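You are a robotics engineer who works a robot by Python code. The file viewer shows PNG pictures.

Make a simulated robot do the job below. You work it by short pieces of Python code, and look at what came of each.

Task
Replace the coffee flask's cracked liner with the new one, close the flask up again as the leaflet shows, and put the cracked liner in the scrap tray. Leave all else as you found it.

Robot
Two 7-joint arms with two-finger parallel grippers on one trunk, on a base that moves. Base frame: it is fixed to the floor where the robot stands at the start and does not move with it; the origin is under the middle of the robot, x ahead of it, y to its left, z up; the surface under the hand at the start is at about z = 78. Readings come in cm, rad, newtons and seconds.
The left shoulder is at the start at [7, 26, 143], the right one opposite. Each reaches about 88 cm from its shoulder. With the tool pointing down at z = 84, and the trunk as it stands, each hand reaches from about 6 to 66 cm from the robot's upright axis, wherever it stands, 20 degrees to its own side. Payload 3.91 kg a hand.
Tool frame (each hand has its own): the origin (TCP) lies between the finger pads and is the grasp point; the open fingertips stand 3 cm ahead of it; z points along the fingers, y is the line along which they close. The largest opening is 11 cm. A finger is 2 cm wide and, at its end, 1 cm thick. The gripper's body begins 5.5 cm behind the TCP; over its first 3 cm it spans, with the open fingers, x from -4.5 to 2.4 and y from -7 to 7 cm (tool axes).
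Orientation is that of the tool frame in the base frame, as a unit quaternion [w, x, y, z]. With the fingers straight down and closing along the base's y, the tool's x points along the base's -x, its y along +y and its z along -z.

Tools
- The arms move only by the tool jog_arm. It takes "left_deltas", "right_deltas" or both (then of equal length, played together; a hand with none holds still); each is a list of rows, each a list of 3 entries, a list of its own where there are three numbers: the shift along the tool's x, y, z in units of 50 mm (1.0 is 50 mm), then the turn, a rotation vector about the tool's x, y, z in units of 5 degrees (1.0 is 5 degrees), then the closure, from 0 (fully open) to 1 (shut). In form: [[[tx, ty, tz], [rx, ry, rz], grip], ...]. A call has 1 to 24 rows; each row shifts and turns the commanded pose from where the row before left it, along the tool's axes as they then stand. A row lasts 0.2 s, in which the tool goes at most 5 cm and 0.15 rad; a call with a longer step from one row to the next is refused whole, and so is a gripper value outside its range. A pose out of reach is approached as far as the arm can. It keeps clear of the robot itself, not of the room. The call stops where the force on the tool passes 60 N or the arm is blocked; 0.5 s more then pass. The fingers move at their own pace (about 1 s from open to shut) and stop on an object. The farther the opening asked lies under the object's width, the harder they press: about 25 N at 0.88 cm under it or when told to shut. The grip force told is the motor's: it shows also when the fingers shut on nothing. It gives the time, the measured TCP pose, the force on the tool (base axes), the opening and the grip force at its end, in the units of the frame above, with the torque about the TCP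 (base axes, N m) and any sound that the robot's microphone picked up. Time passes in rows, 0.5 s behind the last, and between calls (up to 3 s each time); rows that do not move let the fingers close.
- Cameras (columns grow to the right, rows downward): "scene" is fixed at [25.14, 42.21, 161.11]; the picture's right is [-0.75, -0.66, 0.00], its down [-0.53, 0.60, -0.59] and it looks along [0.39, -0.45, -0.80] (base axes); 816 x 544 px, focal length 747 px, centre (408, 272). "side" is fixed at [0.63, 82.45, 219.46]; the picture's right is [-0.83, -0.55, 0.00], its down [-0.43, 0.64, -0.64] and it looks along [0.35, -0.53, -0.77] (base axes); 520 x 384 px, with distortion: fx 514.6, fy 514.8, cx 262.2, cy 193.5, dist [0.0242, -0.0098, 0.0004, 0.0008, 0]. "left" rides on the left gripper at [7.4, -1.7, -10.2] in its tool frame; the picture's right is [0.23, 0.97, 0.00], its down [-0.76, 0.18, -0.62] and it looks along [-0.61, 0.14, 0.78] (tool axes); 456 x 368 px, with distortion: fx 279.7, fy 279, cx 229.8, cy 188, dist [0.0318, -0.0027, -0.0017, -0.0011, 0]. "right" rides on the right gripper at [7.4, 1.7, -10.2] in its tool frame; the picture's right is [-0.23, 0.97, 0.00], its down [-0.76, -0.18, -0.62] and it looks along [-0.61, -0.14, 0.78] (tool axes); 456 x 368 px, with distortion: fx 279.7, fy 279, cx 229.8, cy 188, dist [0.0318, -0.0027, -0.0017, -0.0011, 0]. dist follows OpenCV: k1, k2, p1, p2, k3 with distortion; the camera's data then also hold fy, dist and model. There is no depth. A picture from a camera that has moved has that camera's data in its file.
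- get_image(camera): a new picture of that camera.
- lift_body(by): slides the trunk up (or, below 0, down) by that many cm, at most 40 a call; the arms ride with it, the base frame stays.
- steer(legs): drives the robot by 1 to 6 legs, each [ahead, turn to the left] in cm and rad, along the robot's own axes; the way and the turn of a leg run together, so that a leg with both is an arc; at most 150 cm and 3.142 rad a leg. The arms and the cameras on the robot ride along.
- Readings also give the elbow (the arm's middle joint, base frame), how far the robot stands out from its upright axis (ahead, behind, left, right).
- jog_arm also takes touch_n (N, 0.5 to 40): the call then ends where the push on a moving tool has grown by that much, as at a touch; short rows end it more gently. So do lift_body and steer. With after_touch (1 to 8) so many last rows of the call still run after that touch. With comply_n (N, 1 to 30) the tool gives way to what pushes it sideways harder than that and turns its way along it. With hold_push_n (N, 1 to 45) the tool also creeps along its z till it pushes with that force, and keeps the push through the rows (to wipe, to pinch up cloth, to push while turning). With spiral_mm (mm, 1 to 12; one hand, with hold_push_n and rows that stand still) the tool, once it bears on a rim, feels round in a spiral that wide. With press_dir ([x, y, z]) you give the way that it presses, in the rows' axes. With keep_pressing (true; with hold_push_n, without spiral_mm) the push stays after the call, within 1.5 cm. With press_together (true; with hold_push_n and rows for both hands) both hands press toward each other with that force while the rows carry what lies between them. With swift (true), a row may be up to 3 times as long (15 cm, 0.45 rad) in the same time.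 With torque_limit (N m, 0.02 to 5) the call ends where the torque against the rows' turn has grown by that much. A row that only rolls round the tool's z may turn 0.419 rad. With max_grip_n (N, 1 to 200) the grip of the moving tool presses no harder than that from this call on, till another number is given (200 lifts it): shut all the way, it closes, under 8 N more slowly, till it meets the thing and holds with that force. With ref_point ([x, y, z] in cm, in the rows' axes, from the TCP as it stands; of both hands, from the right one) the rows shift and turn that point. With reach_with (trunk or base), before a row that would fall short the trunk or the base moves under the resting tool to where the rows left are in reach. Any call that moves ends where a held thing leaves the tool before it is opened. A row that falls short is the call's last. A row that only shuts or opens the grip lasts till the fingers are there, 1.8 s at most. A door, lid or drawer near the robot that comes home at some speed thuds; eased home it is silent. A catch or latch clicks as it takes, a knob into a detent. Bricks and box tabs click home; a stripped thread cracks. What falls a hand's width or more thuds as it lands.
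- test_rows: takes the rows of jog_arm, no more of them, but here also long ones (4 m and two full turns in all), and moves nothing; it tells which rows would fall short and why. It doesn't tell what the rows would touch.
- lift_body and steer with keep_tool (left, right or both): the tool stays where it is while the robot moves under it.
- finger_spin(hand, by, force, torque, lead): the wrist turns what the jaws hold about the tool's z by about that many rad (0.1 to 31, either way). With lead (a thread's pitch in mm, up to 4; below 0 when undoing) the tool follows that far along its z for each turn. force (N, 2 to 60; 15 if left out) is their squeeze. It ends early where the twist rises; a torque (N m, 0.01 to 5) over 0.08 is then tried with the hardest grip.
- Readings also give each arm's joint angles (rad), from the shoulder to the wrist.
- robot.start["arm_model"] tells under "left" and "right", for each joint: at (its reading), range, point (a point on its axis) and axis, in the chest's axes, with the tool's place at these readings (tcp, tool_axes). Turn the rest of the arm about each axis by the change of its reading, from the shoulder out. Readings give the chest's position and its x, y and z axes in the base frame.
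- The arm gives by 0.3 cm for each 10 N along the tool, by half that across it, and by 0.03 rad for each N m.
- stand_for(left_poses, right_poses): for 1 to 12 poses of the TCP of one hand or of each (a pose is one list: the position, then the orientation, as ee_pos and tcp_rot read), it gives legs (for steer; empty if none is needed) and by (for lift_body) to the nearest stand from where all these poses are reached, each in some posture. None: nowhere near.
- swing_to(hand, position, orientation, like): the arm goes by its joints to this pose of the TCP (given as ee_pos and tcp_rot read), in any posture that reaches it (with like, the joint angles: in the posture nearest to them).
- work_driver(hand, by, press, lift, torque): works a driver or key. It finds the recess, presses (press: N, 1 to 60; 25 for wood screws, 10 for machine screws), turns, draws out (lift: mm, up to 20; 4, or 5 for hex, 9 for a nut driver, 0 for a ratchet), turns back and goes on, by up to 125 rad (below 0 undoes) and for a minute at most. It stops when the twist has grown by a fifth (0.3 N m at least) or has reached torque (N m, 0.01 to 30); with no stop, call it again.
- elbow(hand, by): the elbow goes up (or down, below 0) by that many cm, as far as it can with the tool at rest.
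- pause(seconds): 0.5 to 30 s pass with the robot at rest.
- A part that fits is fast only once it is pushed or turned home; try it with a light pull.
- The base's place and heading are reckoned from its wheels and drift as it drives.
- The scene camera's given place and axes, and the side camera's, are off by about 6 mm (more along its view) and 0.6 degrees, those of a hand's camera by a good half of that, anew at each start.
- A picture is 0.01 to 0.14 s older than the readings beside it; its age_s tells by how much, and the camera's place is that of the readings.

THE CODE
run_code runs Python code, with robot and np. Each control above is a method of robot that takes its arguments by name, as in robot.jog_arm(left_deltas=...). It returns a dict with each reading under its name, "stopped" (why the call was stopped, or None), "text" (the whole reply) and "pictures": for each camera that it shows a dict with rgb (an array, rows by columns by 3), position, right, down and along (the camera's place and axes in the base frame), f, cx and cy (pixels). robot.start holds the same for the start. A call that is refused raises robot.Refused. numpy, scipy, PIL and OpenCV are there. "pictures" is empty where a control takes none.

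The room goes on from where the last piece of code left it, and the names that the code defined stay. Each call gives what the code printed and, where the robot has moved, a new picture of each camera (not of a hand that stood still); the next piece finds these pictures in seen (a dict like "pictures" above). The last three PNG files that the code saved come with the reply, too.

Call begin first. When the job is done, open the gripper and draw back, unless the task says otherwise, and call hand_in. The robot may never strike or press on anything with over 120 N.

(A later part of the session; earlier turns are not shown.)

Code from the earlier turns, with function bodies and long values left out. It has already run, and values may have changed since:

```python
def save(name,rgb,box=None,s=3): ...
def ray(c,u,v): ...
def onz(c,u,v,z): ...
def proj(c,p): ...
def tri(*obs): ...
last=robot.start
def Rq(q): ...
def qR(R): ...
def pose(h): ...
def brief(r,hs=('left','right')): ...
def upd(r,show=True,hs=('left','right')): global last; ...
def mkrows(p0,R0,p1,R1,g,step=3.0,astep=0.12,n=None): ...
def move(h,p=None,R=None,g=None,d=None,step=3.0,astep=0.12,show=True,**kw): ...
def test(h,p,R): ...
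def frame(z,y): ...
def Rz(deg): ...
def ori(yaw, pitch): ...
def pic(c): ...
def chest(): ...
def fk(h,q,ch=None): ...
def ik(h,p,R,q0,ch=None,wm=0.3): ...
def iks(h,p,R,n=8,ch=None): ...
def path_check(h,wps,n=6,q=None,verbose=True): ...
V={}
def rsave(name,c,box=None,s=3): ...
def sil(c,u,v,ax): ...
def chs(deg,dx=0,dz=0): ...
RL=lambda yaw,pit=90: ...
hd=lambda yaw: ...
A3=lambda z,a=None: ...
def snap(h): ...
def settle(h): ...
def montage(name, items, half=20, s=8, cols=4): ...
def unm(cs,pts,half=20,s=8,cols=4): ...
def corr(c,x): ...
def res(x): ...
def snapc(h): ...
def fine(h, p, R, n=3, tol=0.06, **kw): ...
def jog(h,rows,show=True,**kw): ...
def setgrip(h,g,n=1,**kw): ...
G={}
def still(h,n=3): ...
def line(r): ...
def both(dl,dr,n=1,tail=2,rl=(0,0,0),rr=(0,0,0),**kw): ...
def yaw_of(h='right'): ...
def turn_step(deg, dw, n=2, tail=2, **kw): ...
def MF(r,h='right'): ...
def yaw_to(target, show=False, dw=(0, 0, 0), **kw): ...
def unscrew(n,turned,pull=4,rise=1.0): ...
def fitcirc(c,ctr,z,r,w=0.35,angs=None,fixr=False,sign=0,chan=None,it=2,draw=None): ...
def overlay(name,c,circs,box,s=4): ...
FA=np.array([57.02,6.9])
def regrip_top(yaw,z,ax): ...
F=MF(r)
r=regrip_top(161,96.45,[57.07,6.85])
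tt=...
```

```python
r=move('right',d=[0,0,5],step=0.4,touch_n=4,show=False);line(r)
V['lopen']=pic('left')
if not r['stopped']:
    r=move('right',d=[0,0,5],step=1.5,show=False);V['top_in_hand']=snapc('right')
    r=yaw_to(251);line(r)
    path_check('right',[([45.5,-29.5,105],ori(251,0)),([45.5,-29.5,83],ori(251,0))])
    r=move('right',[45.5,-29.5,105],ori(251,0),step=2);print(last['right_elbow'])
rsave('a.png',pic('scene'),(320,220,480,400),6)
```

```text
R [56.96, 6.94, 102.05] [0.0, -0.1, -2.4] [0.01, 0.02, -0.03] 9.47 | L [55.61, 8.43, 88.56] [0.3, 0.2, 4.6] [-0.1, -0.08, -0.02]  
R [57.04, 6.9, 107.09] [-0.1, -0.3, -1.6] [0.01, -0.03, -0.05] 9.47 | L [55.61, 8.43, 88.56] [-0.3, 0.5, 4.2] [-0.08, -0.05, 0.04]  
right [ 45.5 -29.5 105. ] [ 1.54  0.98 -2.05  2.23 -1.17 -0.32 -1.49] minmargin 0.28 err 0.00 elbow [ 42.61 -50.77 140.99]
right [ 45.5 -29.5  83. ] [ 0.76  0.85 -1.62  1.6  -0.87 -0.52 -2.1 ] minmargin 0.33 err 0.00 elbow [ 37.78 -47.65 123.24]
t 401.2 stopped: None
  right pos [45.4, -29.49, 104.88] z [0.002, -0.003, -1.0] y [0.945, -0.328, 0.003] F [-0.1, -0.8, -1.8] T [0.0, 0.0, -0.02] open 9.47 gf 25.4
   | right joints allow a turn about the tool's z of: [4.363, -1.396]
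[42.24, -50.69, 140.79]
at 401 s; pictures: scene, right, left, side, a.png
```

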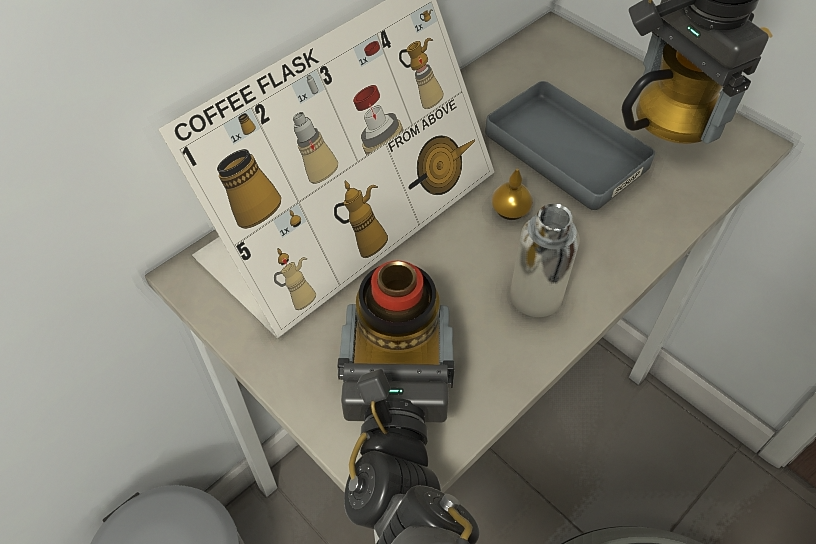

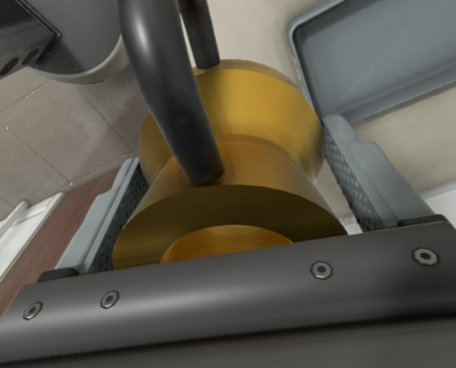

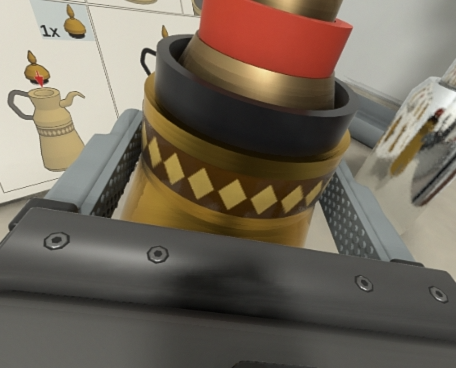

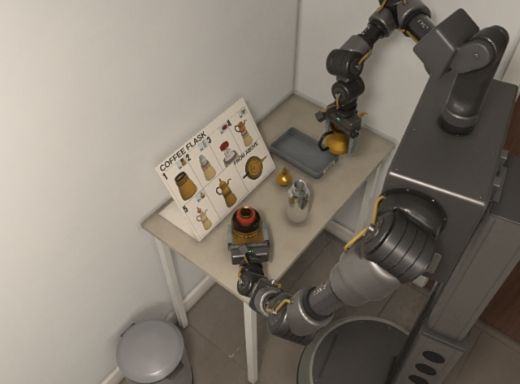

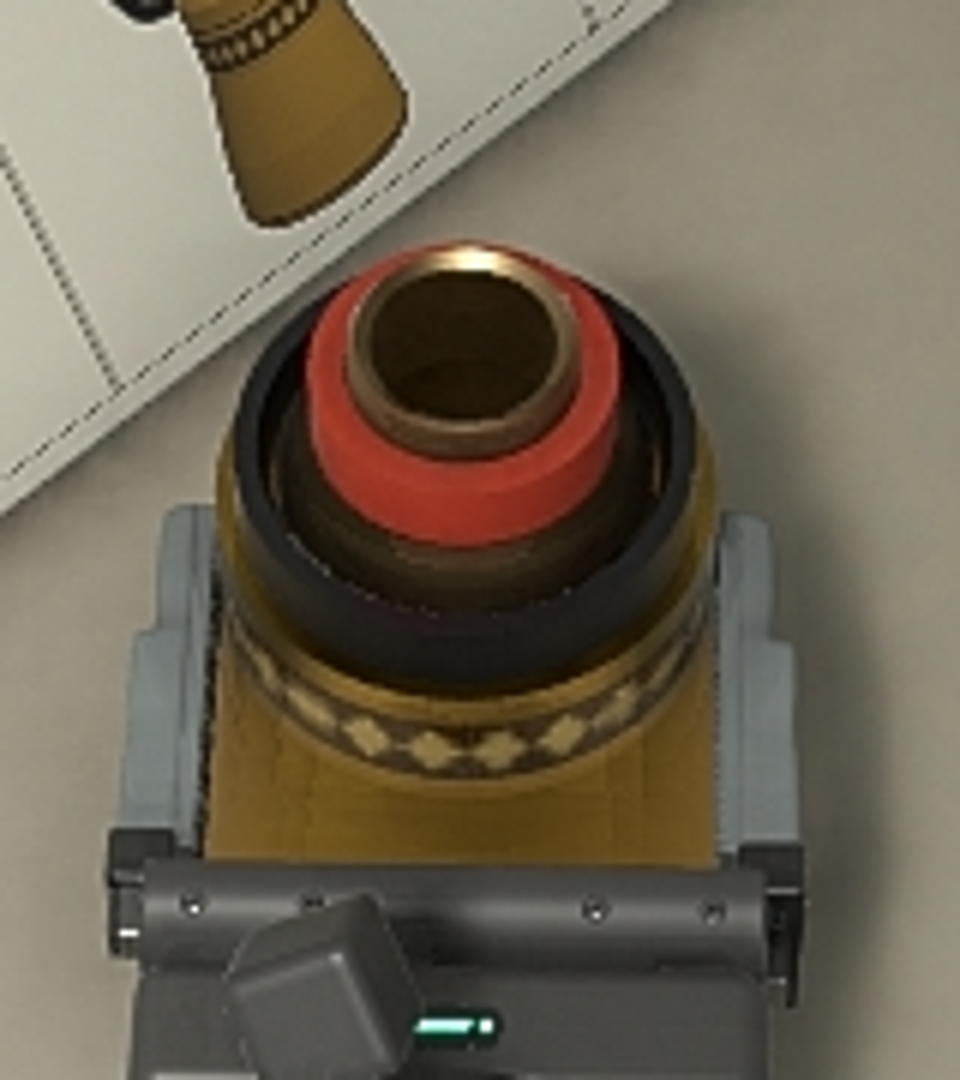

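```python
c=snapc('right');rsave('a.png',c,(0,0,456,260),3)
print('tray rim',[onz(c,u,v,81).round(1) for u,v in [(288,28),(345,2),(312,115),(455,78)]])
r=yaw_to(205)
r=move('right',[46,-26.3,98],ori(205,0),step=2,show=False)
r=move('right',[46,-26.3,85],ori(205,0),step=1,touch_n=3);print(last['right_elbow'])
rsave('b.png',pic('scene'),(480,60,790,340),4)
```

```text
tray rim [array([ 52. , -30.4,  81. ]), array([ 57.8, -31.4,  81. ]), array([ 50.5, -41. ,  81. ]), array([ 66.2, -45.7,  81. ])]
t 409.7 stopped: None
  right pos [45.98, -26.32, 85.05] z [-0.006, -0.001, -1.0] y [0.422, -0.907, -0.001] F [-0.2, -0.2, -2.5] T [0.01, 0.01, 0.02] open 9.47 gf 25.3
   | right joints allow a turn about the tool's z of: [4.363, -2.094]
[44.36, -43.63, 127.67]
at 410 s; pictures: scene, right, left, side, a.png, b.png
```

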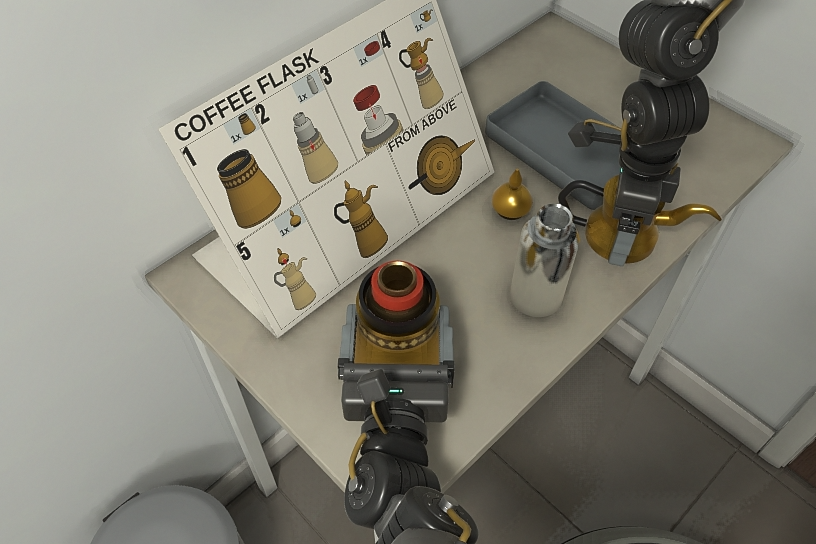

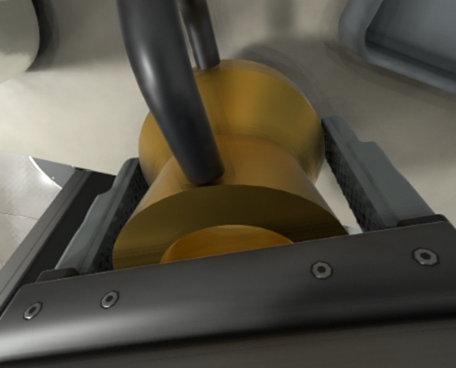

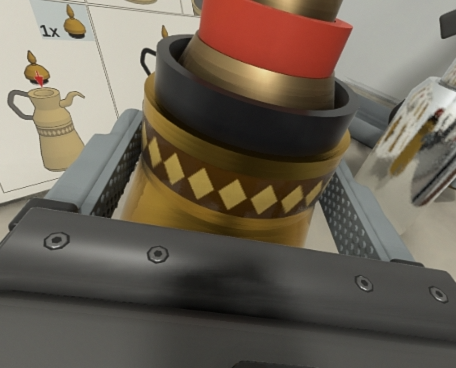

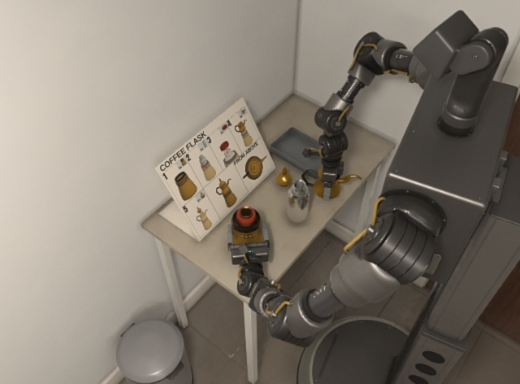

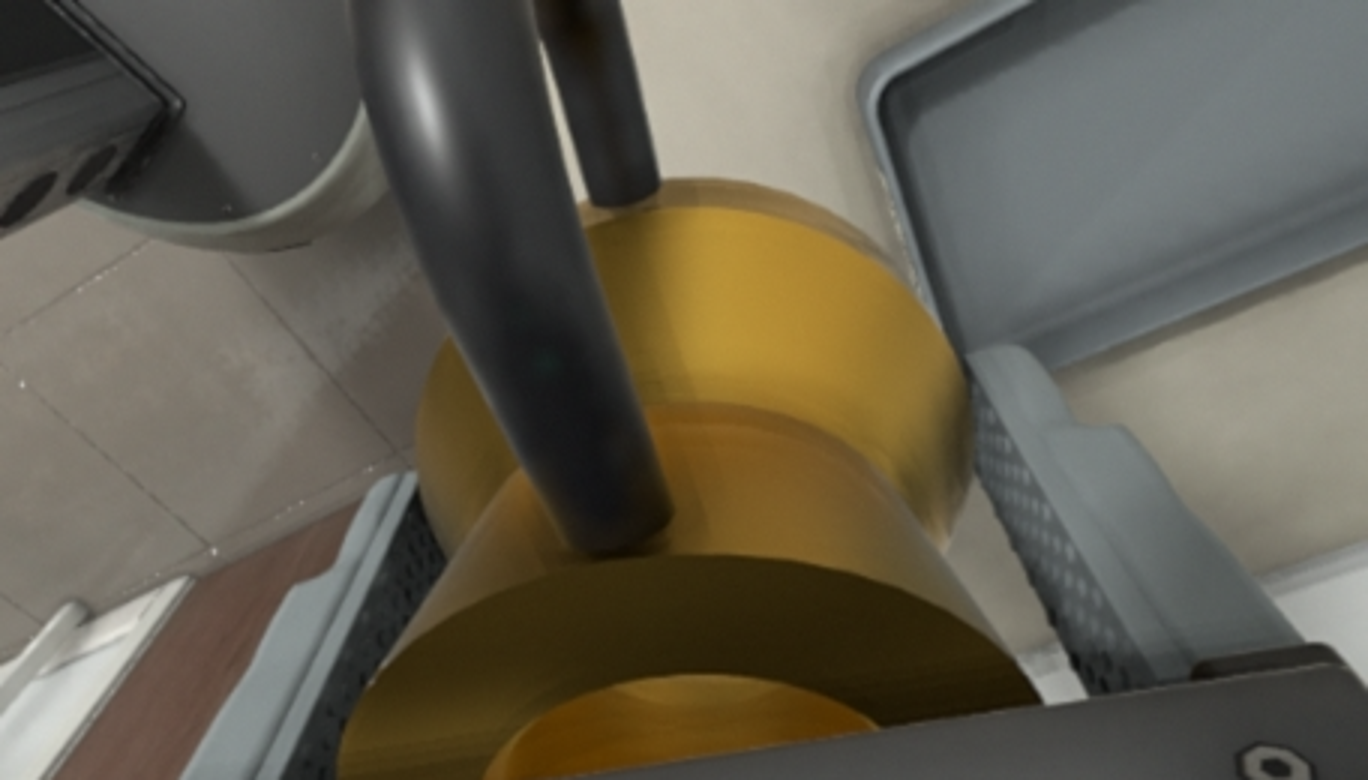

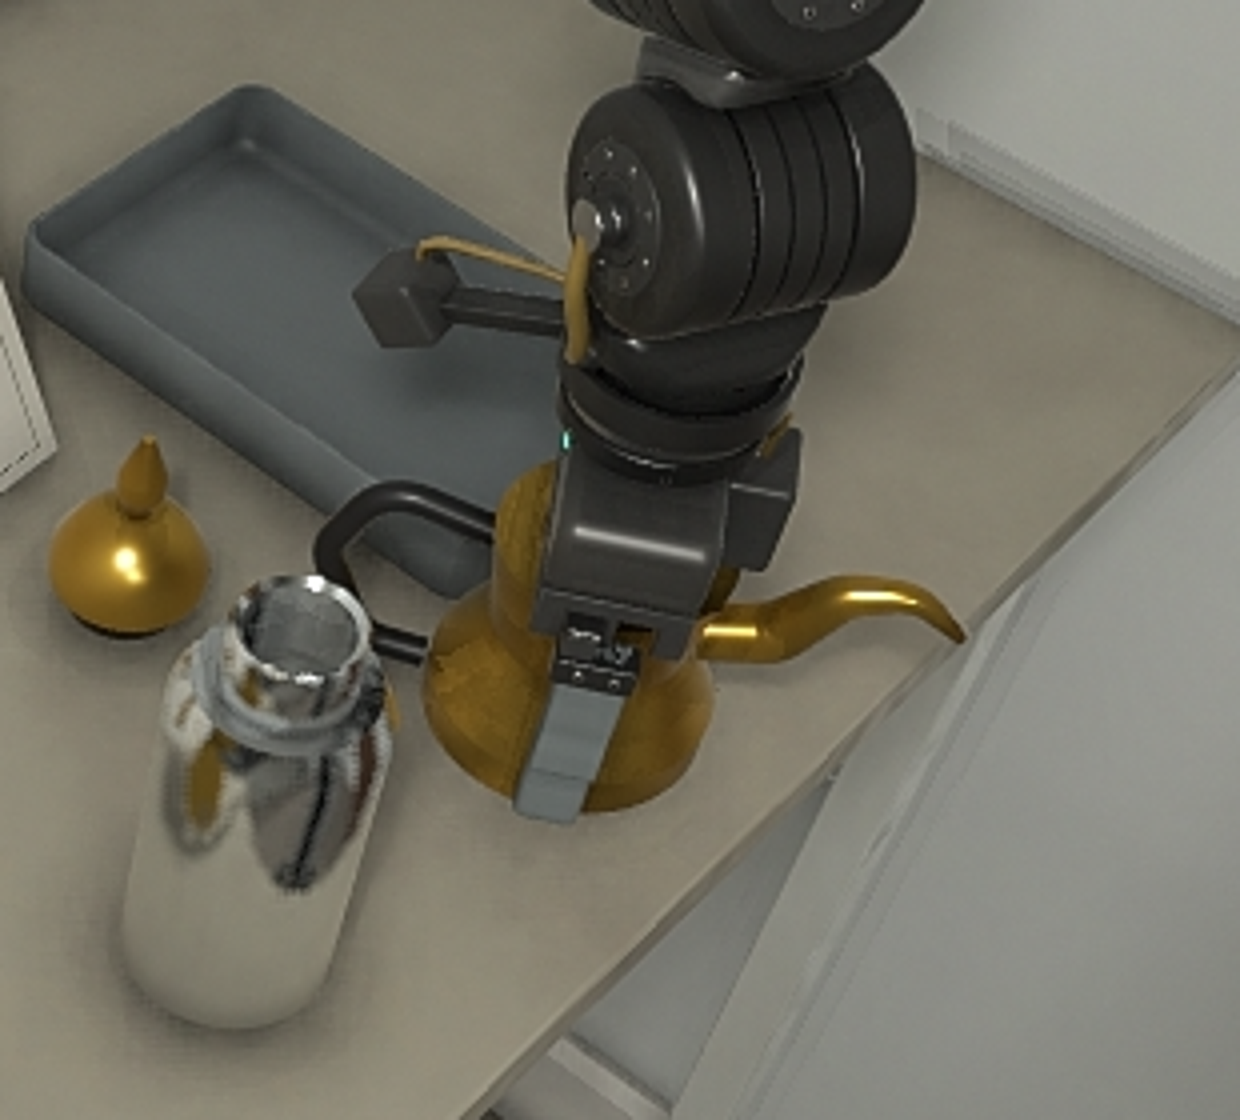

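```python
r=move('right',d=[0,0,-3.5],step=0.15,touch_n=3.5,show=False);r=still('right');line(r)
G['top_park']=pose('right');V['top_park']=snapc('right')
if 81.7<r['right_ee_pos'][2]<82.8:
    r=setgrip('right',0.1,2,show=False);r=setgrip('right',0.0,2,show=False);line(r)
    V['top_park_open']=snapc('right')
    r=move('right',d=[0,0,11],step=1.2,touch_n=4,show=False);line(r)
    V['top_park_above']=snapc('right')
    r=move('right',[47,-22,104],ori(157,0),show=False)
    r=move('right',A3(104),ori(157,0),show=False);still('right');V['ring1']=snapc('right')
    r=move('right',A3(104),ori(67,0),show=False);still('right');V['ring2']=snapc('right')
    rsave('a.png',V['ring1'],(130,0,330,200),5);rsave('b.png',V['ring2'],(130,0,330,200),5)
```

```text
t 415.4 stopped: stopped in row 24 (right hand): the force on the tool changed by as much as was asked; the commanded pose now lies on the row's line, as far along as the tool got
  right pos [45.98, -26.14, 81.55] z [-0.006, -0.001, -1.0] y [0.422, -0.907, -0.001] F [0.0, -0.1, -1.8] T [0.02, -0.01, -0.01] open 9.47 gf 24.5
   | right joints allow a turn about the tool's z of: [6.283, -2.094]
   | stopped in row 24 (right hand): the force on the tool changed by as much as was asked; the commanded pose now lies on the row's line, as far along as the tool got
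R [46.0, -26.16, 81.53] [0.7, -0.3, -0.8] [-0.1, -0.02, 0.01] 9.47 | L [55.59, 8.42, 88.56] [-1.0, -0.2, 2.9] [-0.04, -0.03, -0.01]
at 416 s; pictures: scene, right, left, side
```

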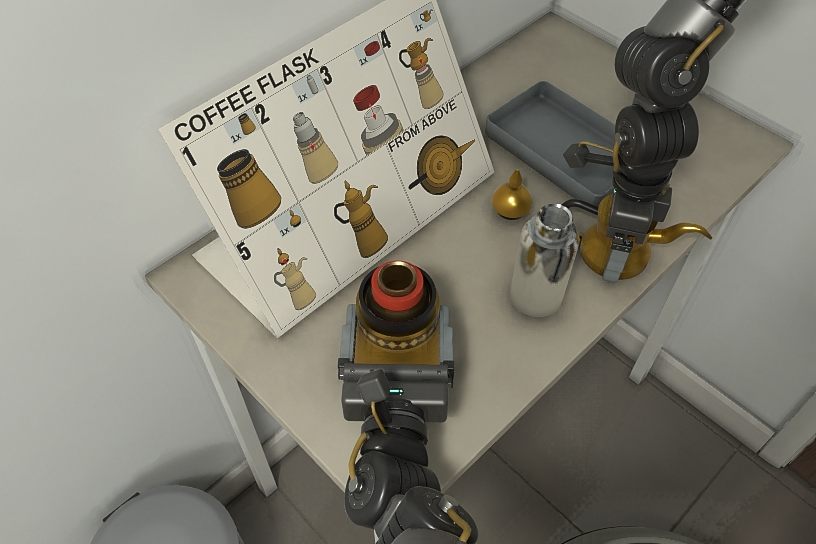

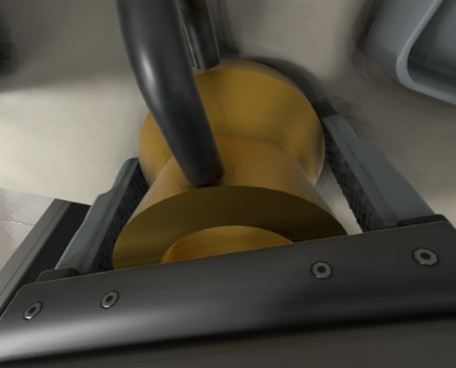

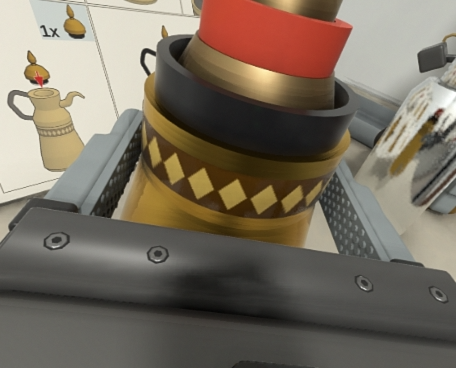

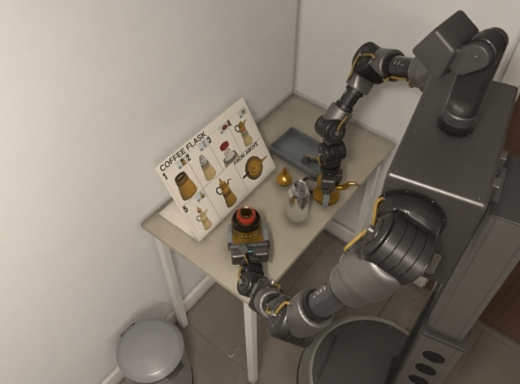

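```python
r=turn_step(0,[0,0,-0.06],tail=3);print(MF(r));line(r)
G['top_park']=pose('right');V['top_park']=snapc('right')
r=setgrip('right',0.1,2,show=False);r=setgrip('right',0.0,2,show=False);line(r)
V['top_park_open']=snapc('right')
r=move('right',d=[0,0,12],step=1.2,touch_n=4,show=False);line(r)
V['top_park_above']=snapc('right')
r=move('right',[47,-24,104],ori(205,0),show=False)
r=move('right',A3(104),ori(157,0),show=False);still('right');V['ring1']=snapc('right')
r=move('right',A3(104),ori(67,0),show=False);still('right');V['ring2']=snapc('right')
rsave('a.png',V['ring1'],(130,0,330,200),5);rsave('b.png',V['ring2'],(130,0,330,200),5)
```

```text
[ 0.54 -0.51 -0.69]
R [46.0, -26.16, 81.53] [0.6, -0.8, -1.3] [-0.06, -0.05, 0.02] 9.47 | L [55.59, 8.42, 88.56] [-0.5, 0.7, 2.0] [0.04, -0.07, -0.11]  
R [45.78, -26.24, 81.44] [0.7, -0.2, 0.5] [0.0, 0.0, -0.02] 10.96 | L [55.59, 8.42, 88.56] [0.1, 0.2, 0.4] [-0.02, -0.01, 0.07]  
R [45.94, -26.24, 93.56] [0.5, 0.4, 0.7] [-0.01, -0.02, 0.01] 10.96 | L [55.59, 8.42, 88.56] [-0.1, -0.7, 0.5] [-0.04, -0.02, 0.03]
at 433 s; pictures: scene, right, left, side, a.png, b.png
```

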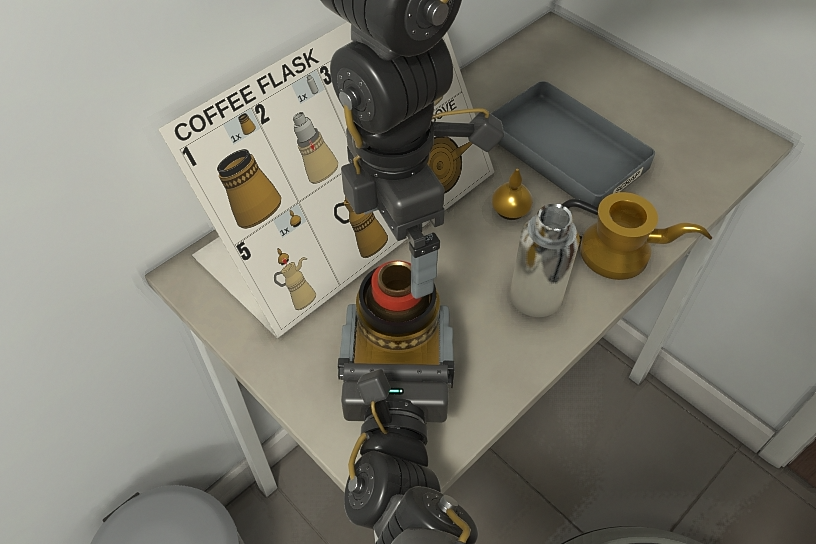

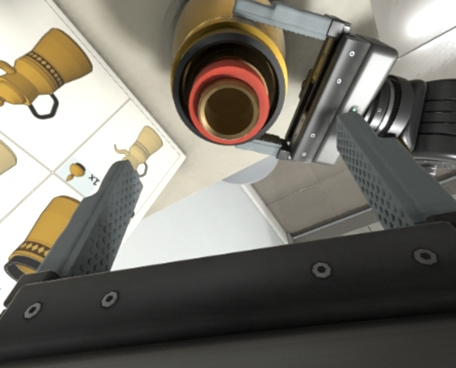

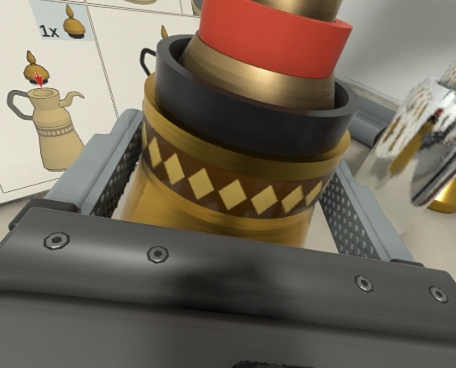

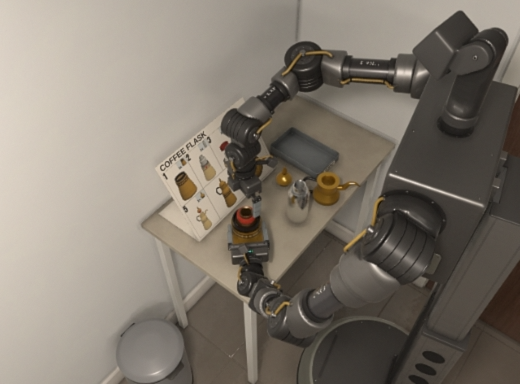

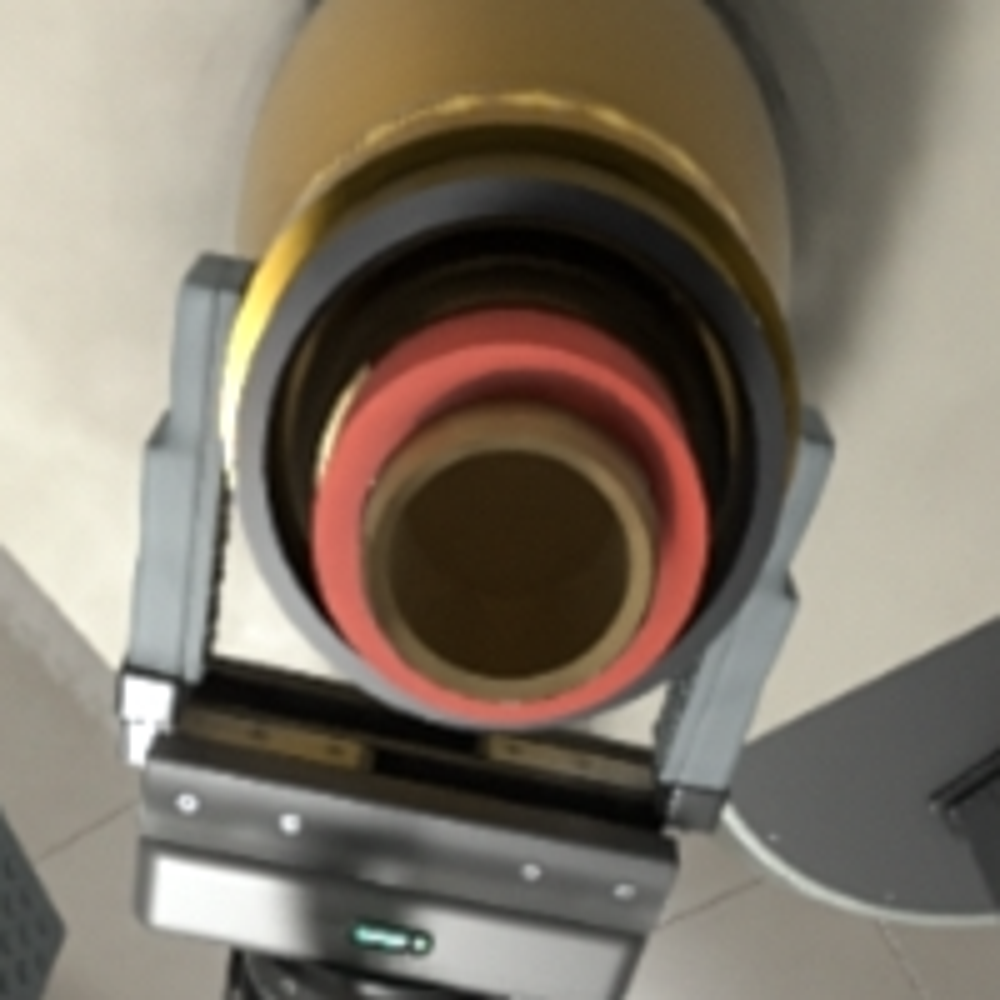

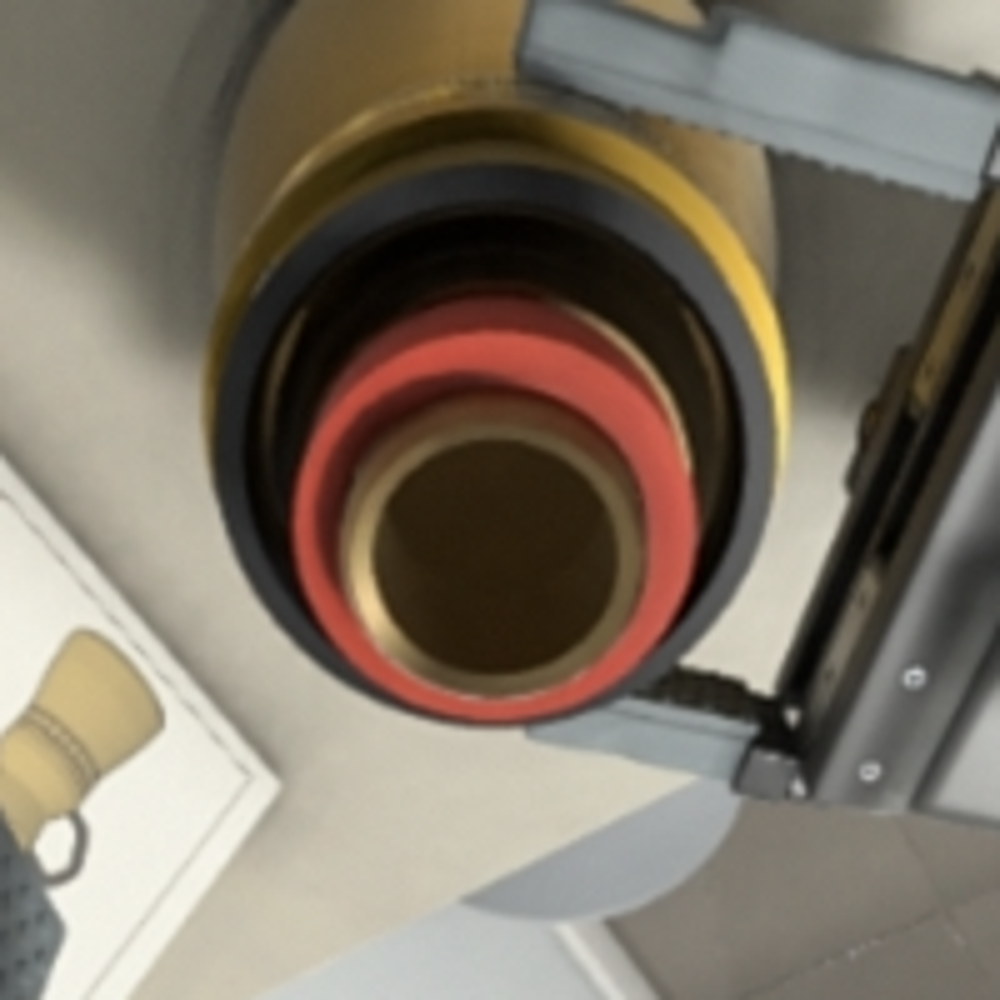

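```python
m1=(130+510/5,564/5);m2=(130+495/5,556/5)
pm,e=tri((V['ring1'],*m1),(V['ring2'],*m2));print('mouth',pm,e)
cl=pic('left');V['l_ring']=cl;rsave('a.png',cl,(120,0,380,180),5)
for n,a,b in [('ring top',(207,-5),(352,25)),('ring bot',(198,32),(335,70)),('collar top',(156,45),(357,108)),('body top',(144,90),(350,140))]:
    print(n,sil(cl,*a,FA),sil(cl,*b,FA))
for c in (V['ring1'],V['ring2']):
    fitcirc(c,pm[:2],pm[2],1.72,w=0.25,sign=1)
    fitcirc(c,pm[:2],pm[2]-0.7,2.8,w=0.3,chan=[1,-1,0],sign=-1,angs=np.arange(-95,96,5)+(157 if c is V['ring1'] else 67))
V['s_ring']=pic('scene')
```

```text
mouth [57.13  6.86 96.07] [0.05939085732924356, 0.05939085732924383]
ring top (2.45, 94.87) (-2.82, 95.25)
ring bot (2.59, 93.68) (-2.93, 93.78)
collar top (4.06, 93.01) (-4.28, 92.9)
body top (4.42, 91.3) (-4.63, 91.74)
circle [57.03  6.99] r 1.69 n 57 med 0.001
circle [57.05  6.97] r 2.84 n 39 med 0.008
circle [57.19  6.89] r 1.69 n 60 med 0.006
circle [57.19  6.88] r 2.84 n 39 med 0.007
at 433 s; pictures: a.png
```

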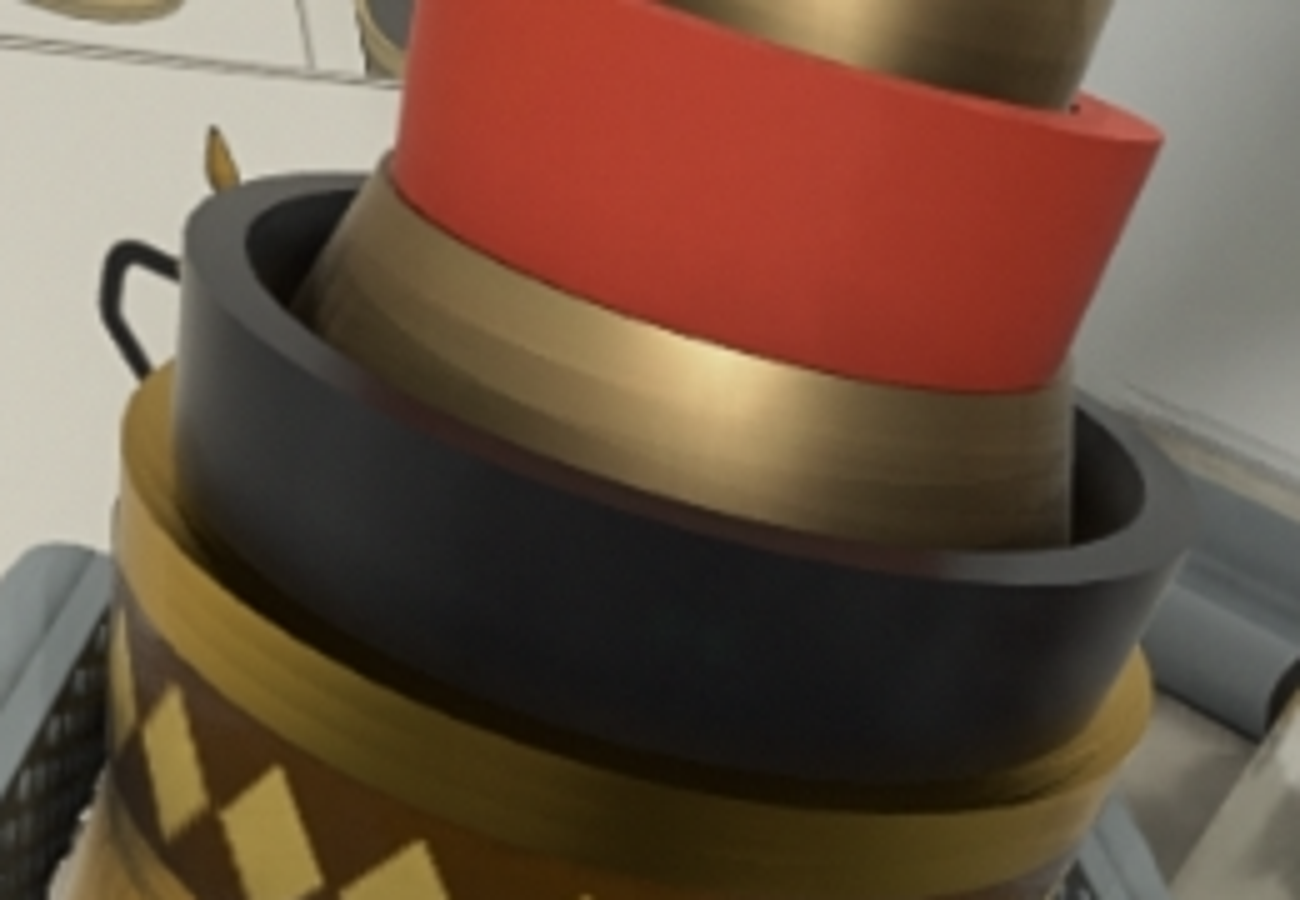

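```python
FA=np.array([57.11,6.93])
r=move('right',A3(100),ori(40,0),g=0.36,show=False)
r=move('right',A3(97.0),ori(40,0),step=0.5,touch_n=3,show=False);line(r)
rsave('a.png',pic('left'),(100,0,420,200),4)
```

```text
R [57.03, 7.16, 97.03] [-1.1, 0.5, 0.0] [-0.01, 0.01, 0.02] 7.06 | L [55.58, 8.42, 88.57] [-0.1, -0.6, 1.0] [0.03, 0.03, -0.04]
at 436 s; pictures: scene, right, left, side, a.png
```

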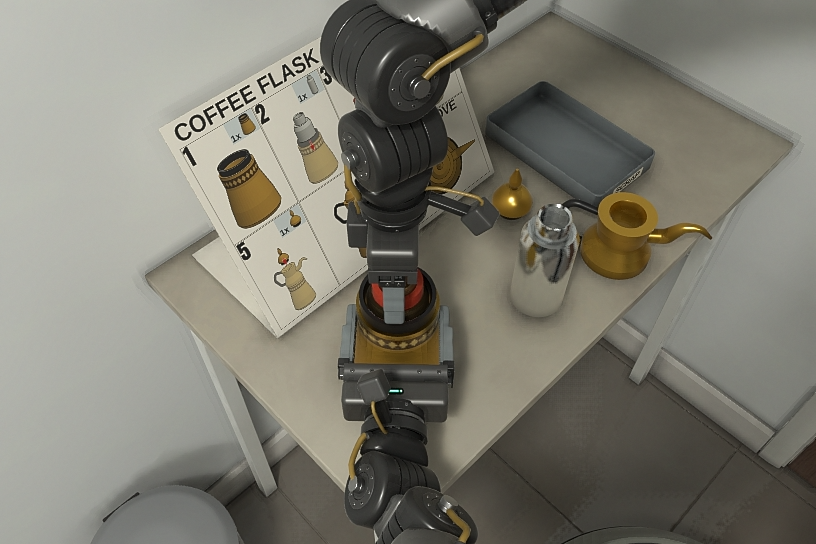

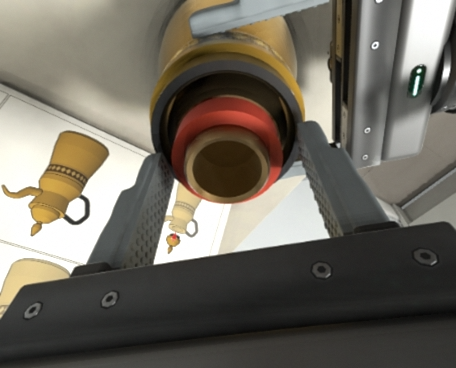

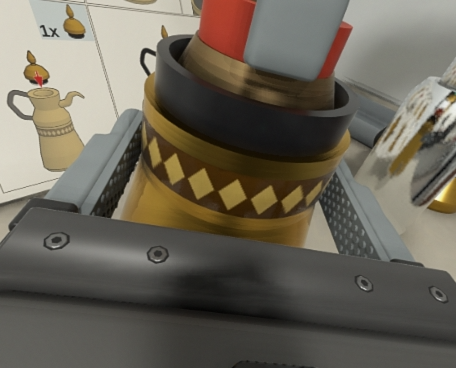

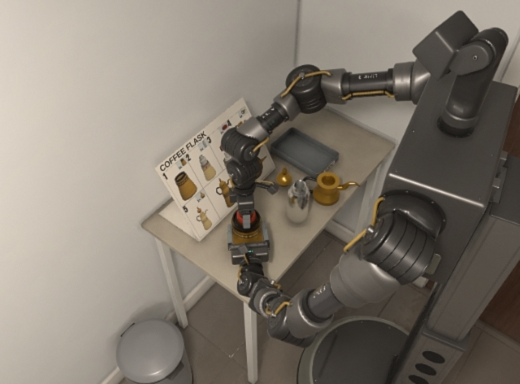

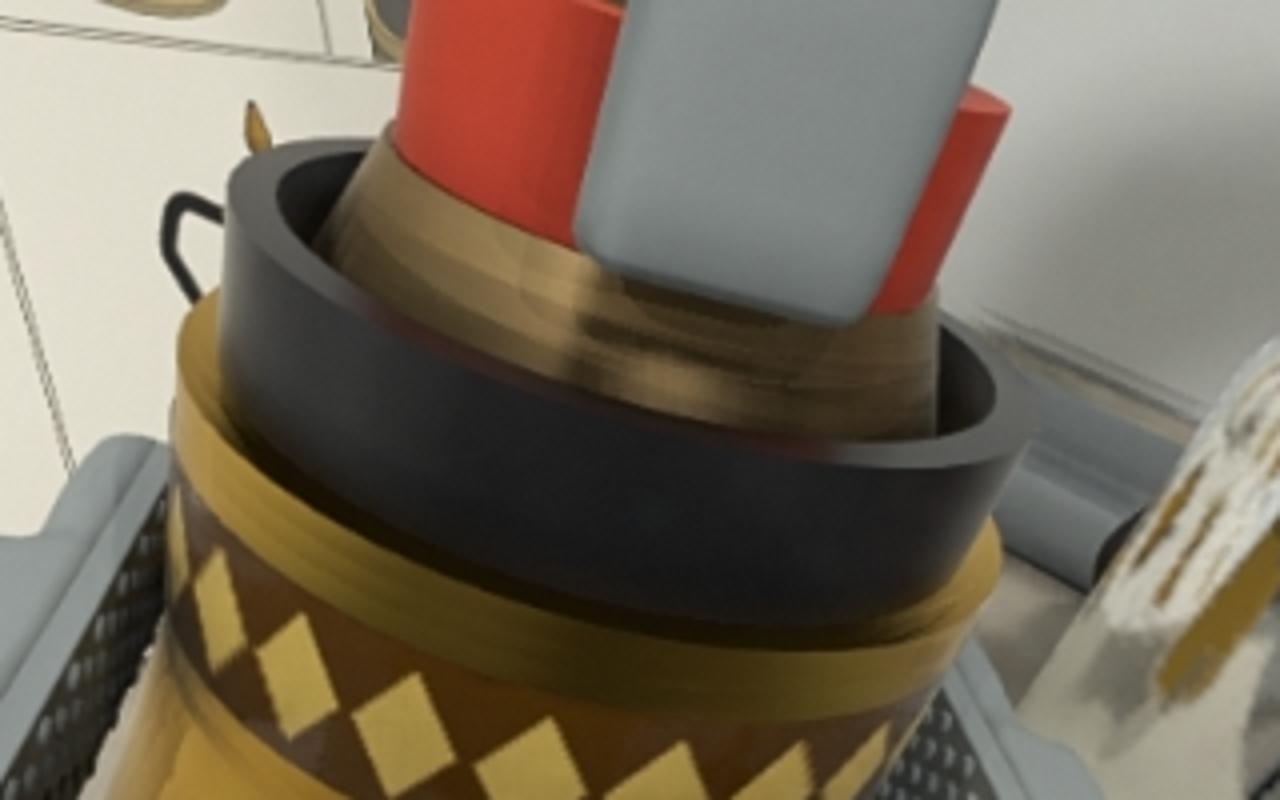

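```python
def offset(ctr,z,r,**kw):
    c=snapc('right');cc,rr=fitcirc(c,ctr,z,r,**kw);return np.r_[cc-pose('right')[0][:2],0],rr,c
d,rr,c=offset(FA,96.05,1.69,w=0.3,sign=1);print(d,rr)
move('right',d=d,show=False)
d,rr,c=offset(FA,96.05,1.69,w=0.3,sign=1);print(d,rr);V['ring_pre']=c
r=setgrip('right',0.46,show=False);r=setgrip('right',1.0,4,show=False,max_grip_n=15);line(r);G['ring_grasp']=pose('right');V['ring_seated']=snapc('right')
for i in range(7):
    r=turn_step(0,[0,0,0.15],n=1,tail=3);print(MF(r),end=' ');line(r)
    if MF(r)[2]<-12: break
rsave('a.png',pic('left'),(100,0,420,200),4)
```

```text
circle [57.26  6.96] r 1.70 n 60 med 0.002
[ 0.23 -0.2   0.  ] 1.6970762720753365
circle [57.36  6.95] r 1.70 n 60 med 0.001
[0.01 0.13 0.  ] 1.6981145336617607
R [57.45, 6.94, 97.1] [0.0, 0.4, -0.3] [0.03, 0.01, 0.0] 5.48 | L [55.58, 8.42, 88.57] [-0.4, 0.5, 0.7] [-0.05, -0.01, -0.02]  
[-0.15  0.46 -0.48] R [57.5, 6.7, 97.13] [0.4, 1.4, 0.2] [0.02, -0.01, -0.05] 5.48 | L [55.59, 8.42, 88.57] [-0.9, -0.2, 1.5] [0.01, 0.01, -0.07]  
[-0.13 -0.02 -0.04] R [57.52, 6.88, 97.46] [-0.3, 1.1, -0.4] [0.01, 0.03, 0.04] 5.48 | L [55.59, 8.42, 88.57] [-0.8, 0.4, 2.0] [-0.02, -0.03, -0.19]  
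[-0.05  0.45 -0.5 ] R [57.62, 6.86, 97.66] [-0.1, 0.0, -1.1] [0.01, -0.01, 0.03] 5.44 | L [55.59, 8.42, 88.57] [-1.6, -0.2, 1.3] [0.01, -0.02, -0.03]  
[-0.18 -0.02 -0.35] R [57.35, 6.73, 97.81] [-0.4, 0.0, 0.4] [-0.01, -0.03, -0.01] 5.44 | L [55.59, 8.42, 88.57] [-0.5, 0.4, 0.9] [-0.04, -0.06, -0.04]  
[-0.19  0.12 -0.3 ] R [57.33, 6.81, 98.06] [-0.2, -0.2, 0.2] [-0.02, 0.0, -0.03] 5.44 | L [55.59, 8.42, 88.57] [-1.2, -0.2, 1.2] [-0.06, -0.04, -0.11]  
[ 0.03 -0.08 -0.71] R [57.32, 6.81, 98.19] [-0.3, 0.6, -0.1] [-0.02, -0.01, 0.04] 5.44 | L [55.59, 8.42, 88.57] [-0.4, -0.1, 1.9] [0.02, 0.01, -0.02]  
[-0.03  0.07 -0.47] R [57.51, 6.86, 98.23] [0.9, 0.8, -0.3] [0.0, -0.02, 0.0] 5.44 | L [55.59, 8.42, 88.57] [0.0, 0.2, 0.6] [-0.07, -0.02, 0.04]
at 445 s; pictures: scene, right, left, side, a.png
```

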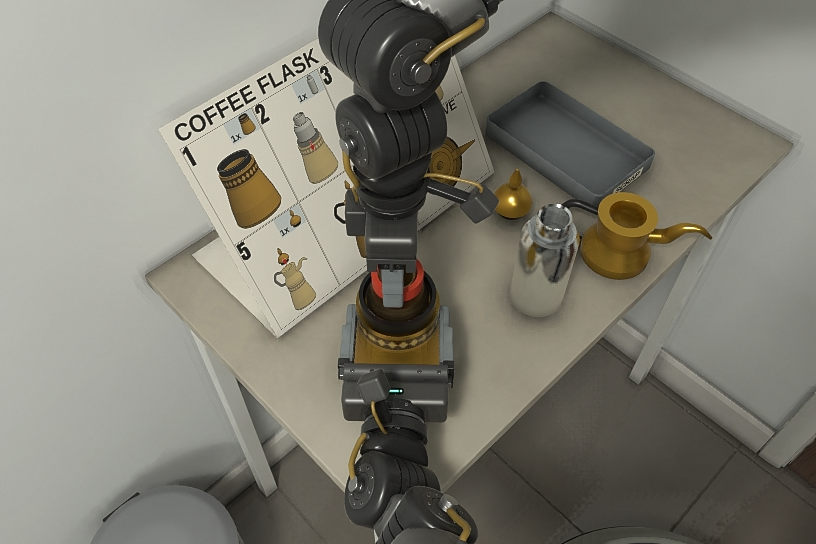

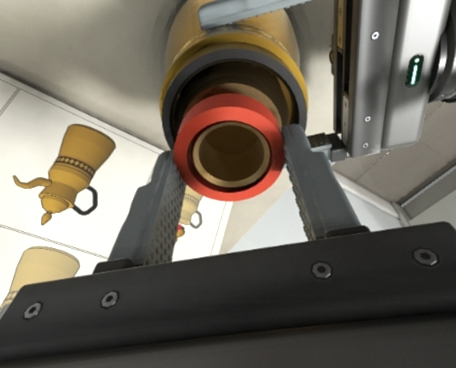

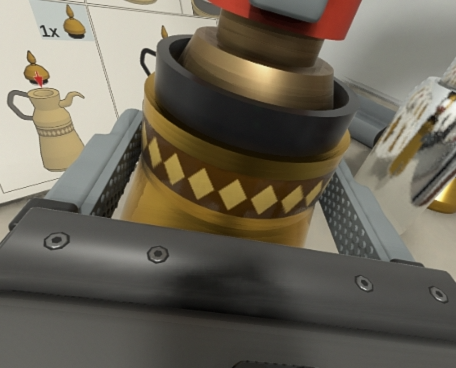

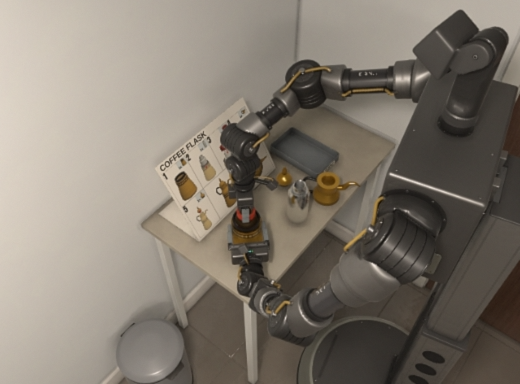

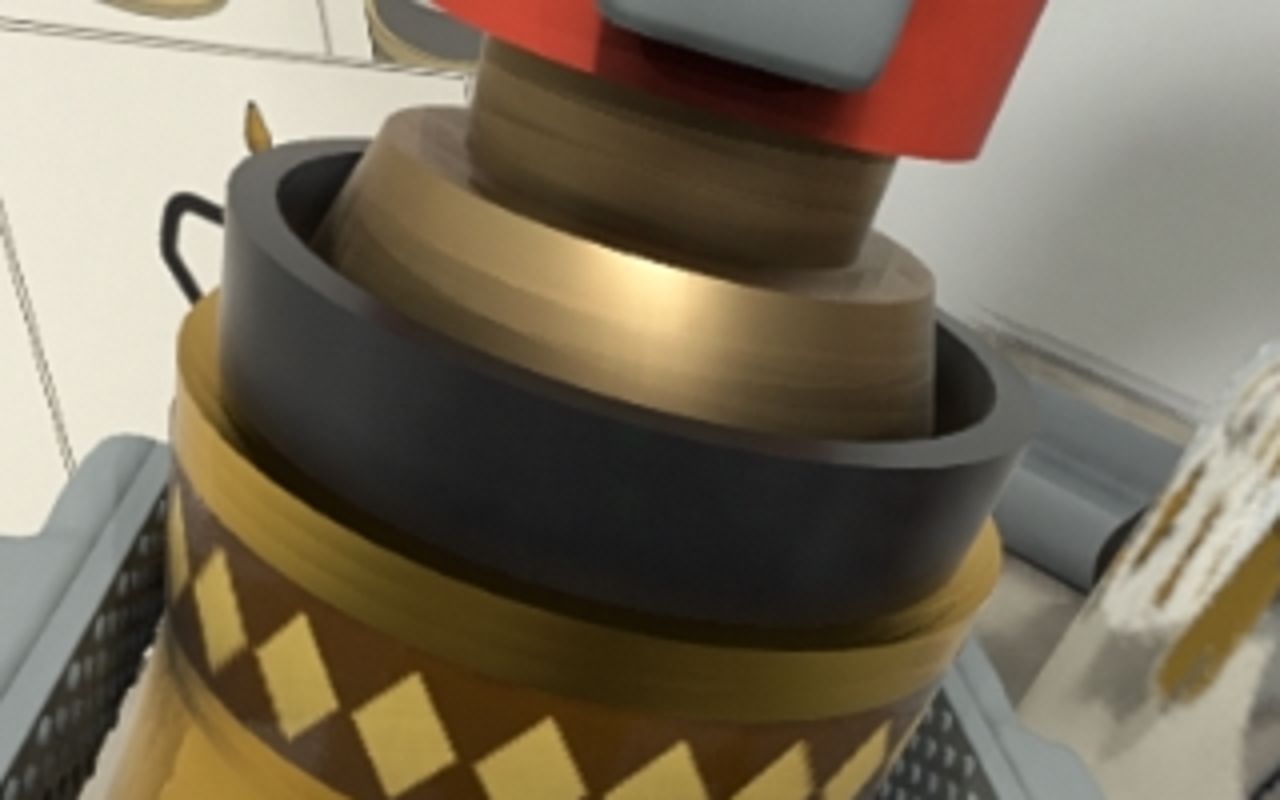

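```python
r=move('right',d=[0,0,2.5],step=0.4,touch_n=4,show=False)
r=move('right',d=[0,0,3],show=False);V['ring_in_hand']=snapc('right');V['l_old']=pic('left');V['s_old']=pic('scene')
r=move('right',[62.3,-4,104],ori(72,0),step=2,show=False)
r=move('right',[62.3,-8,102],ori(72,0),step=2,show=False)
r=move('right',[62.3,-8,83],ori(72,0),step=1.2,touch_n=3,show=False);line(r)
if not r['stopped']:
    r=move('right',d=[0,0,-2.4],step=0.12,touch_n=2.5,show=False);r=still('right');print(MF(r));line(r)
G['ring_park']=pose('right');V['ring_park']=snapc('right')
```

```text
R [62.36, -7.82, 82.99] [0.3, 0.2, -1.0] [-0.01, -0.01, 0.0] 5.44 | L [55.59, 8.42, 88.58] [-0.1, -0.1, 2.0] [-0.02, 0.0, -0.02]  
t 462.5 stopped: stopped in row 17 (right hand): the force on the tool changed by as much as was asked; the commanded pose now lies on the row's line, as far along as the tool got
  right pos [62.57, -8.06, 81.3] z [0.004, 0.001, -1.0] y [-0.951, 0.309, -0.004] F [0.8, 0.2, 0.0] T [0.02, 0.03, 0.03] open 5.44 gf 13.2
   | right joints allow a turn about the tool's z of: [4.538, -4.538]
   | stopped in row 17 (right hand): the force on the tool changed by as much as was asked; the commanded pose now lies on the row's line, as far along as the tool got
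[ 0.2  -0.26  0.37]
R [62.56, -8.04, 81.3] [-0.1, -0.9, -1.0] [0.04, -0.01, 0.01] 5.44 | L [55.59, 8.42, 88.57] [-0.2, 0.1, 1.6] [-0.06, -0.05, 0.0]
at 463 s; pictures: scene, right, side
```

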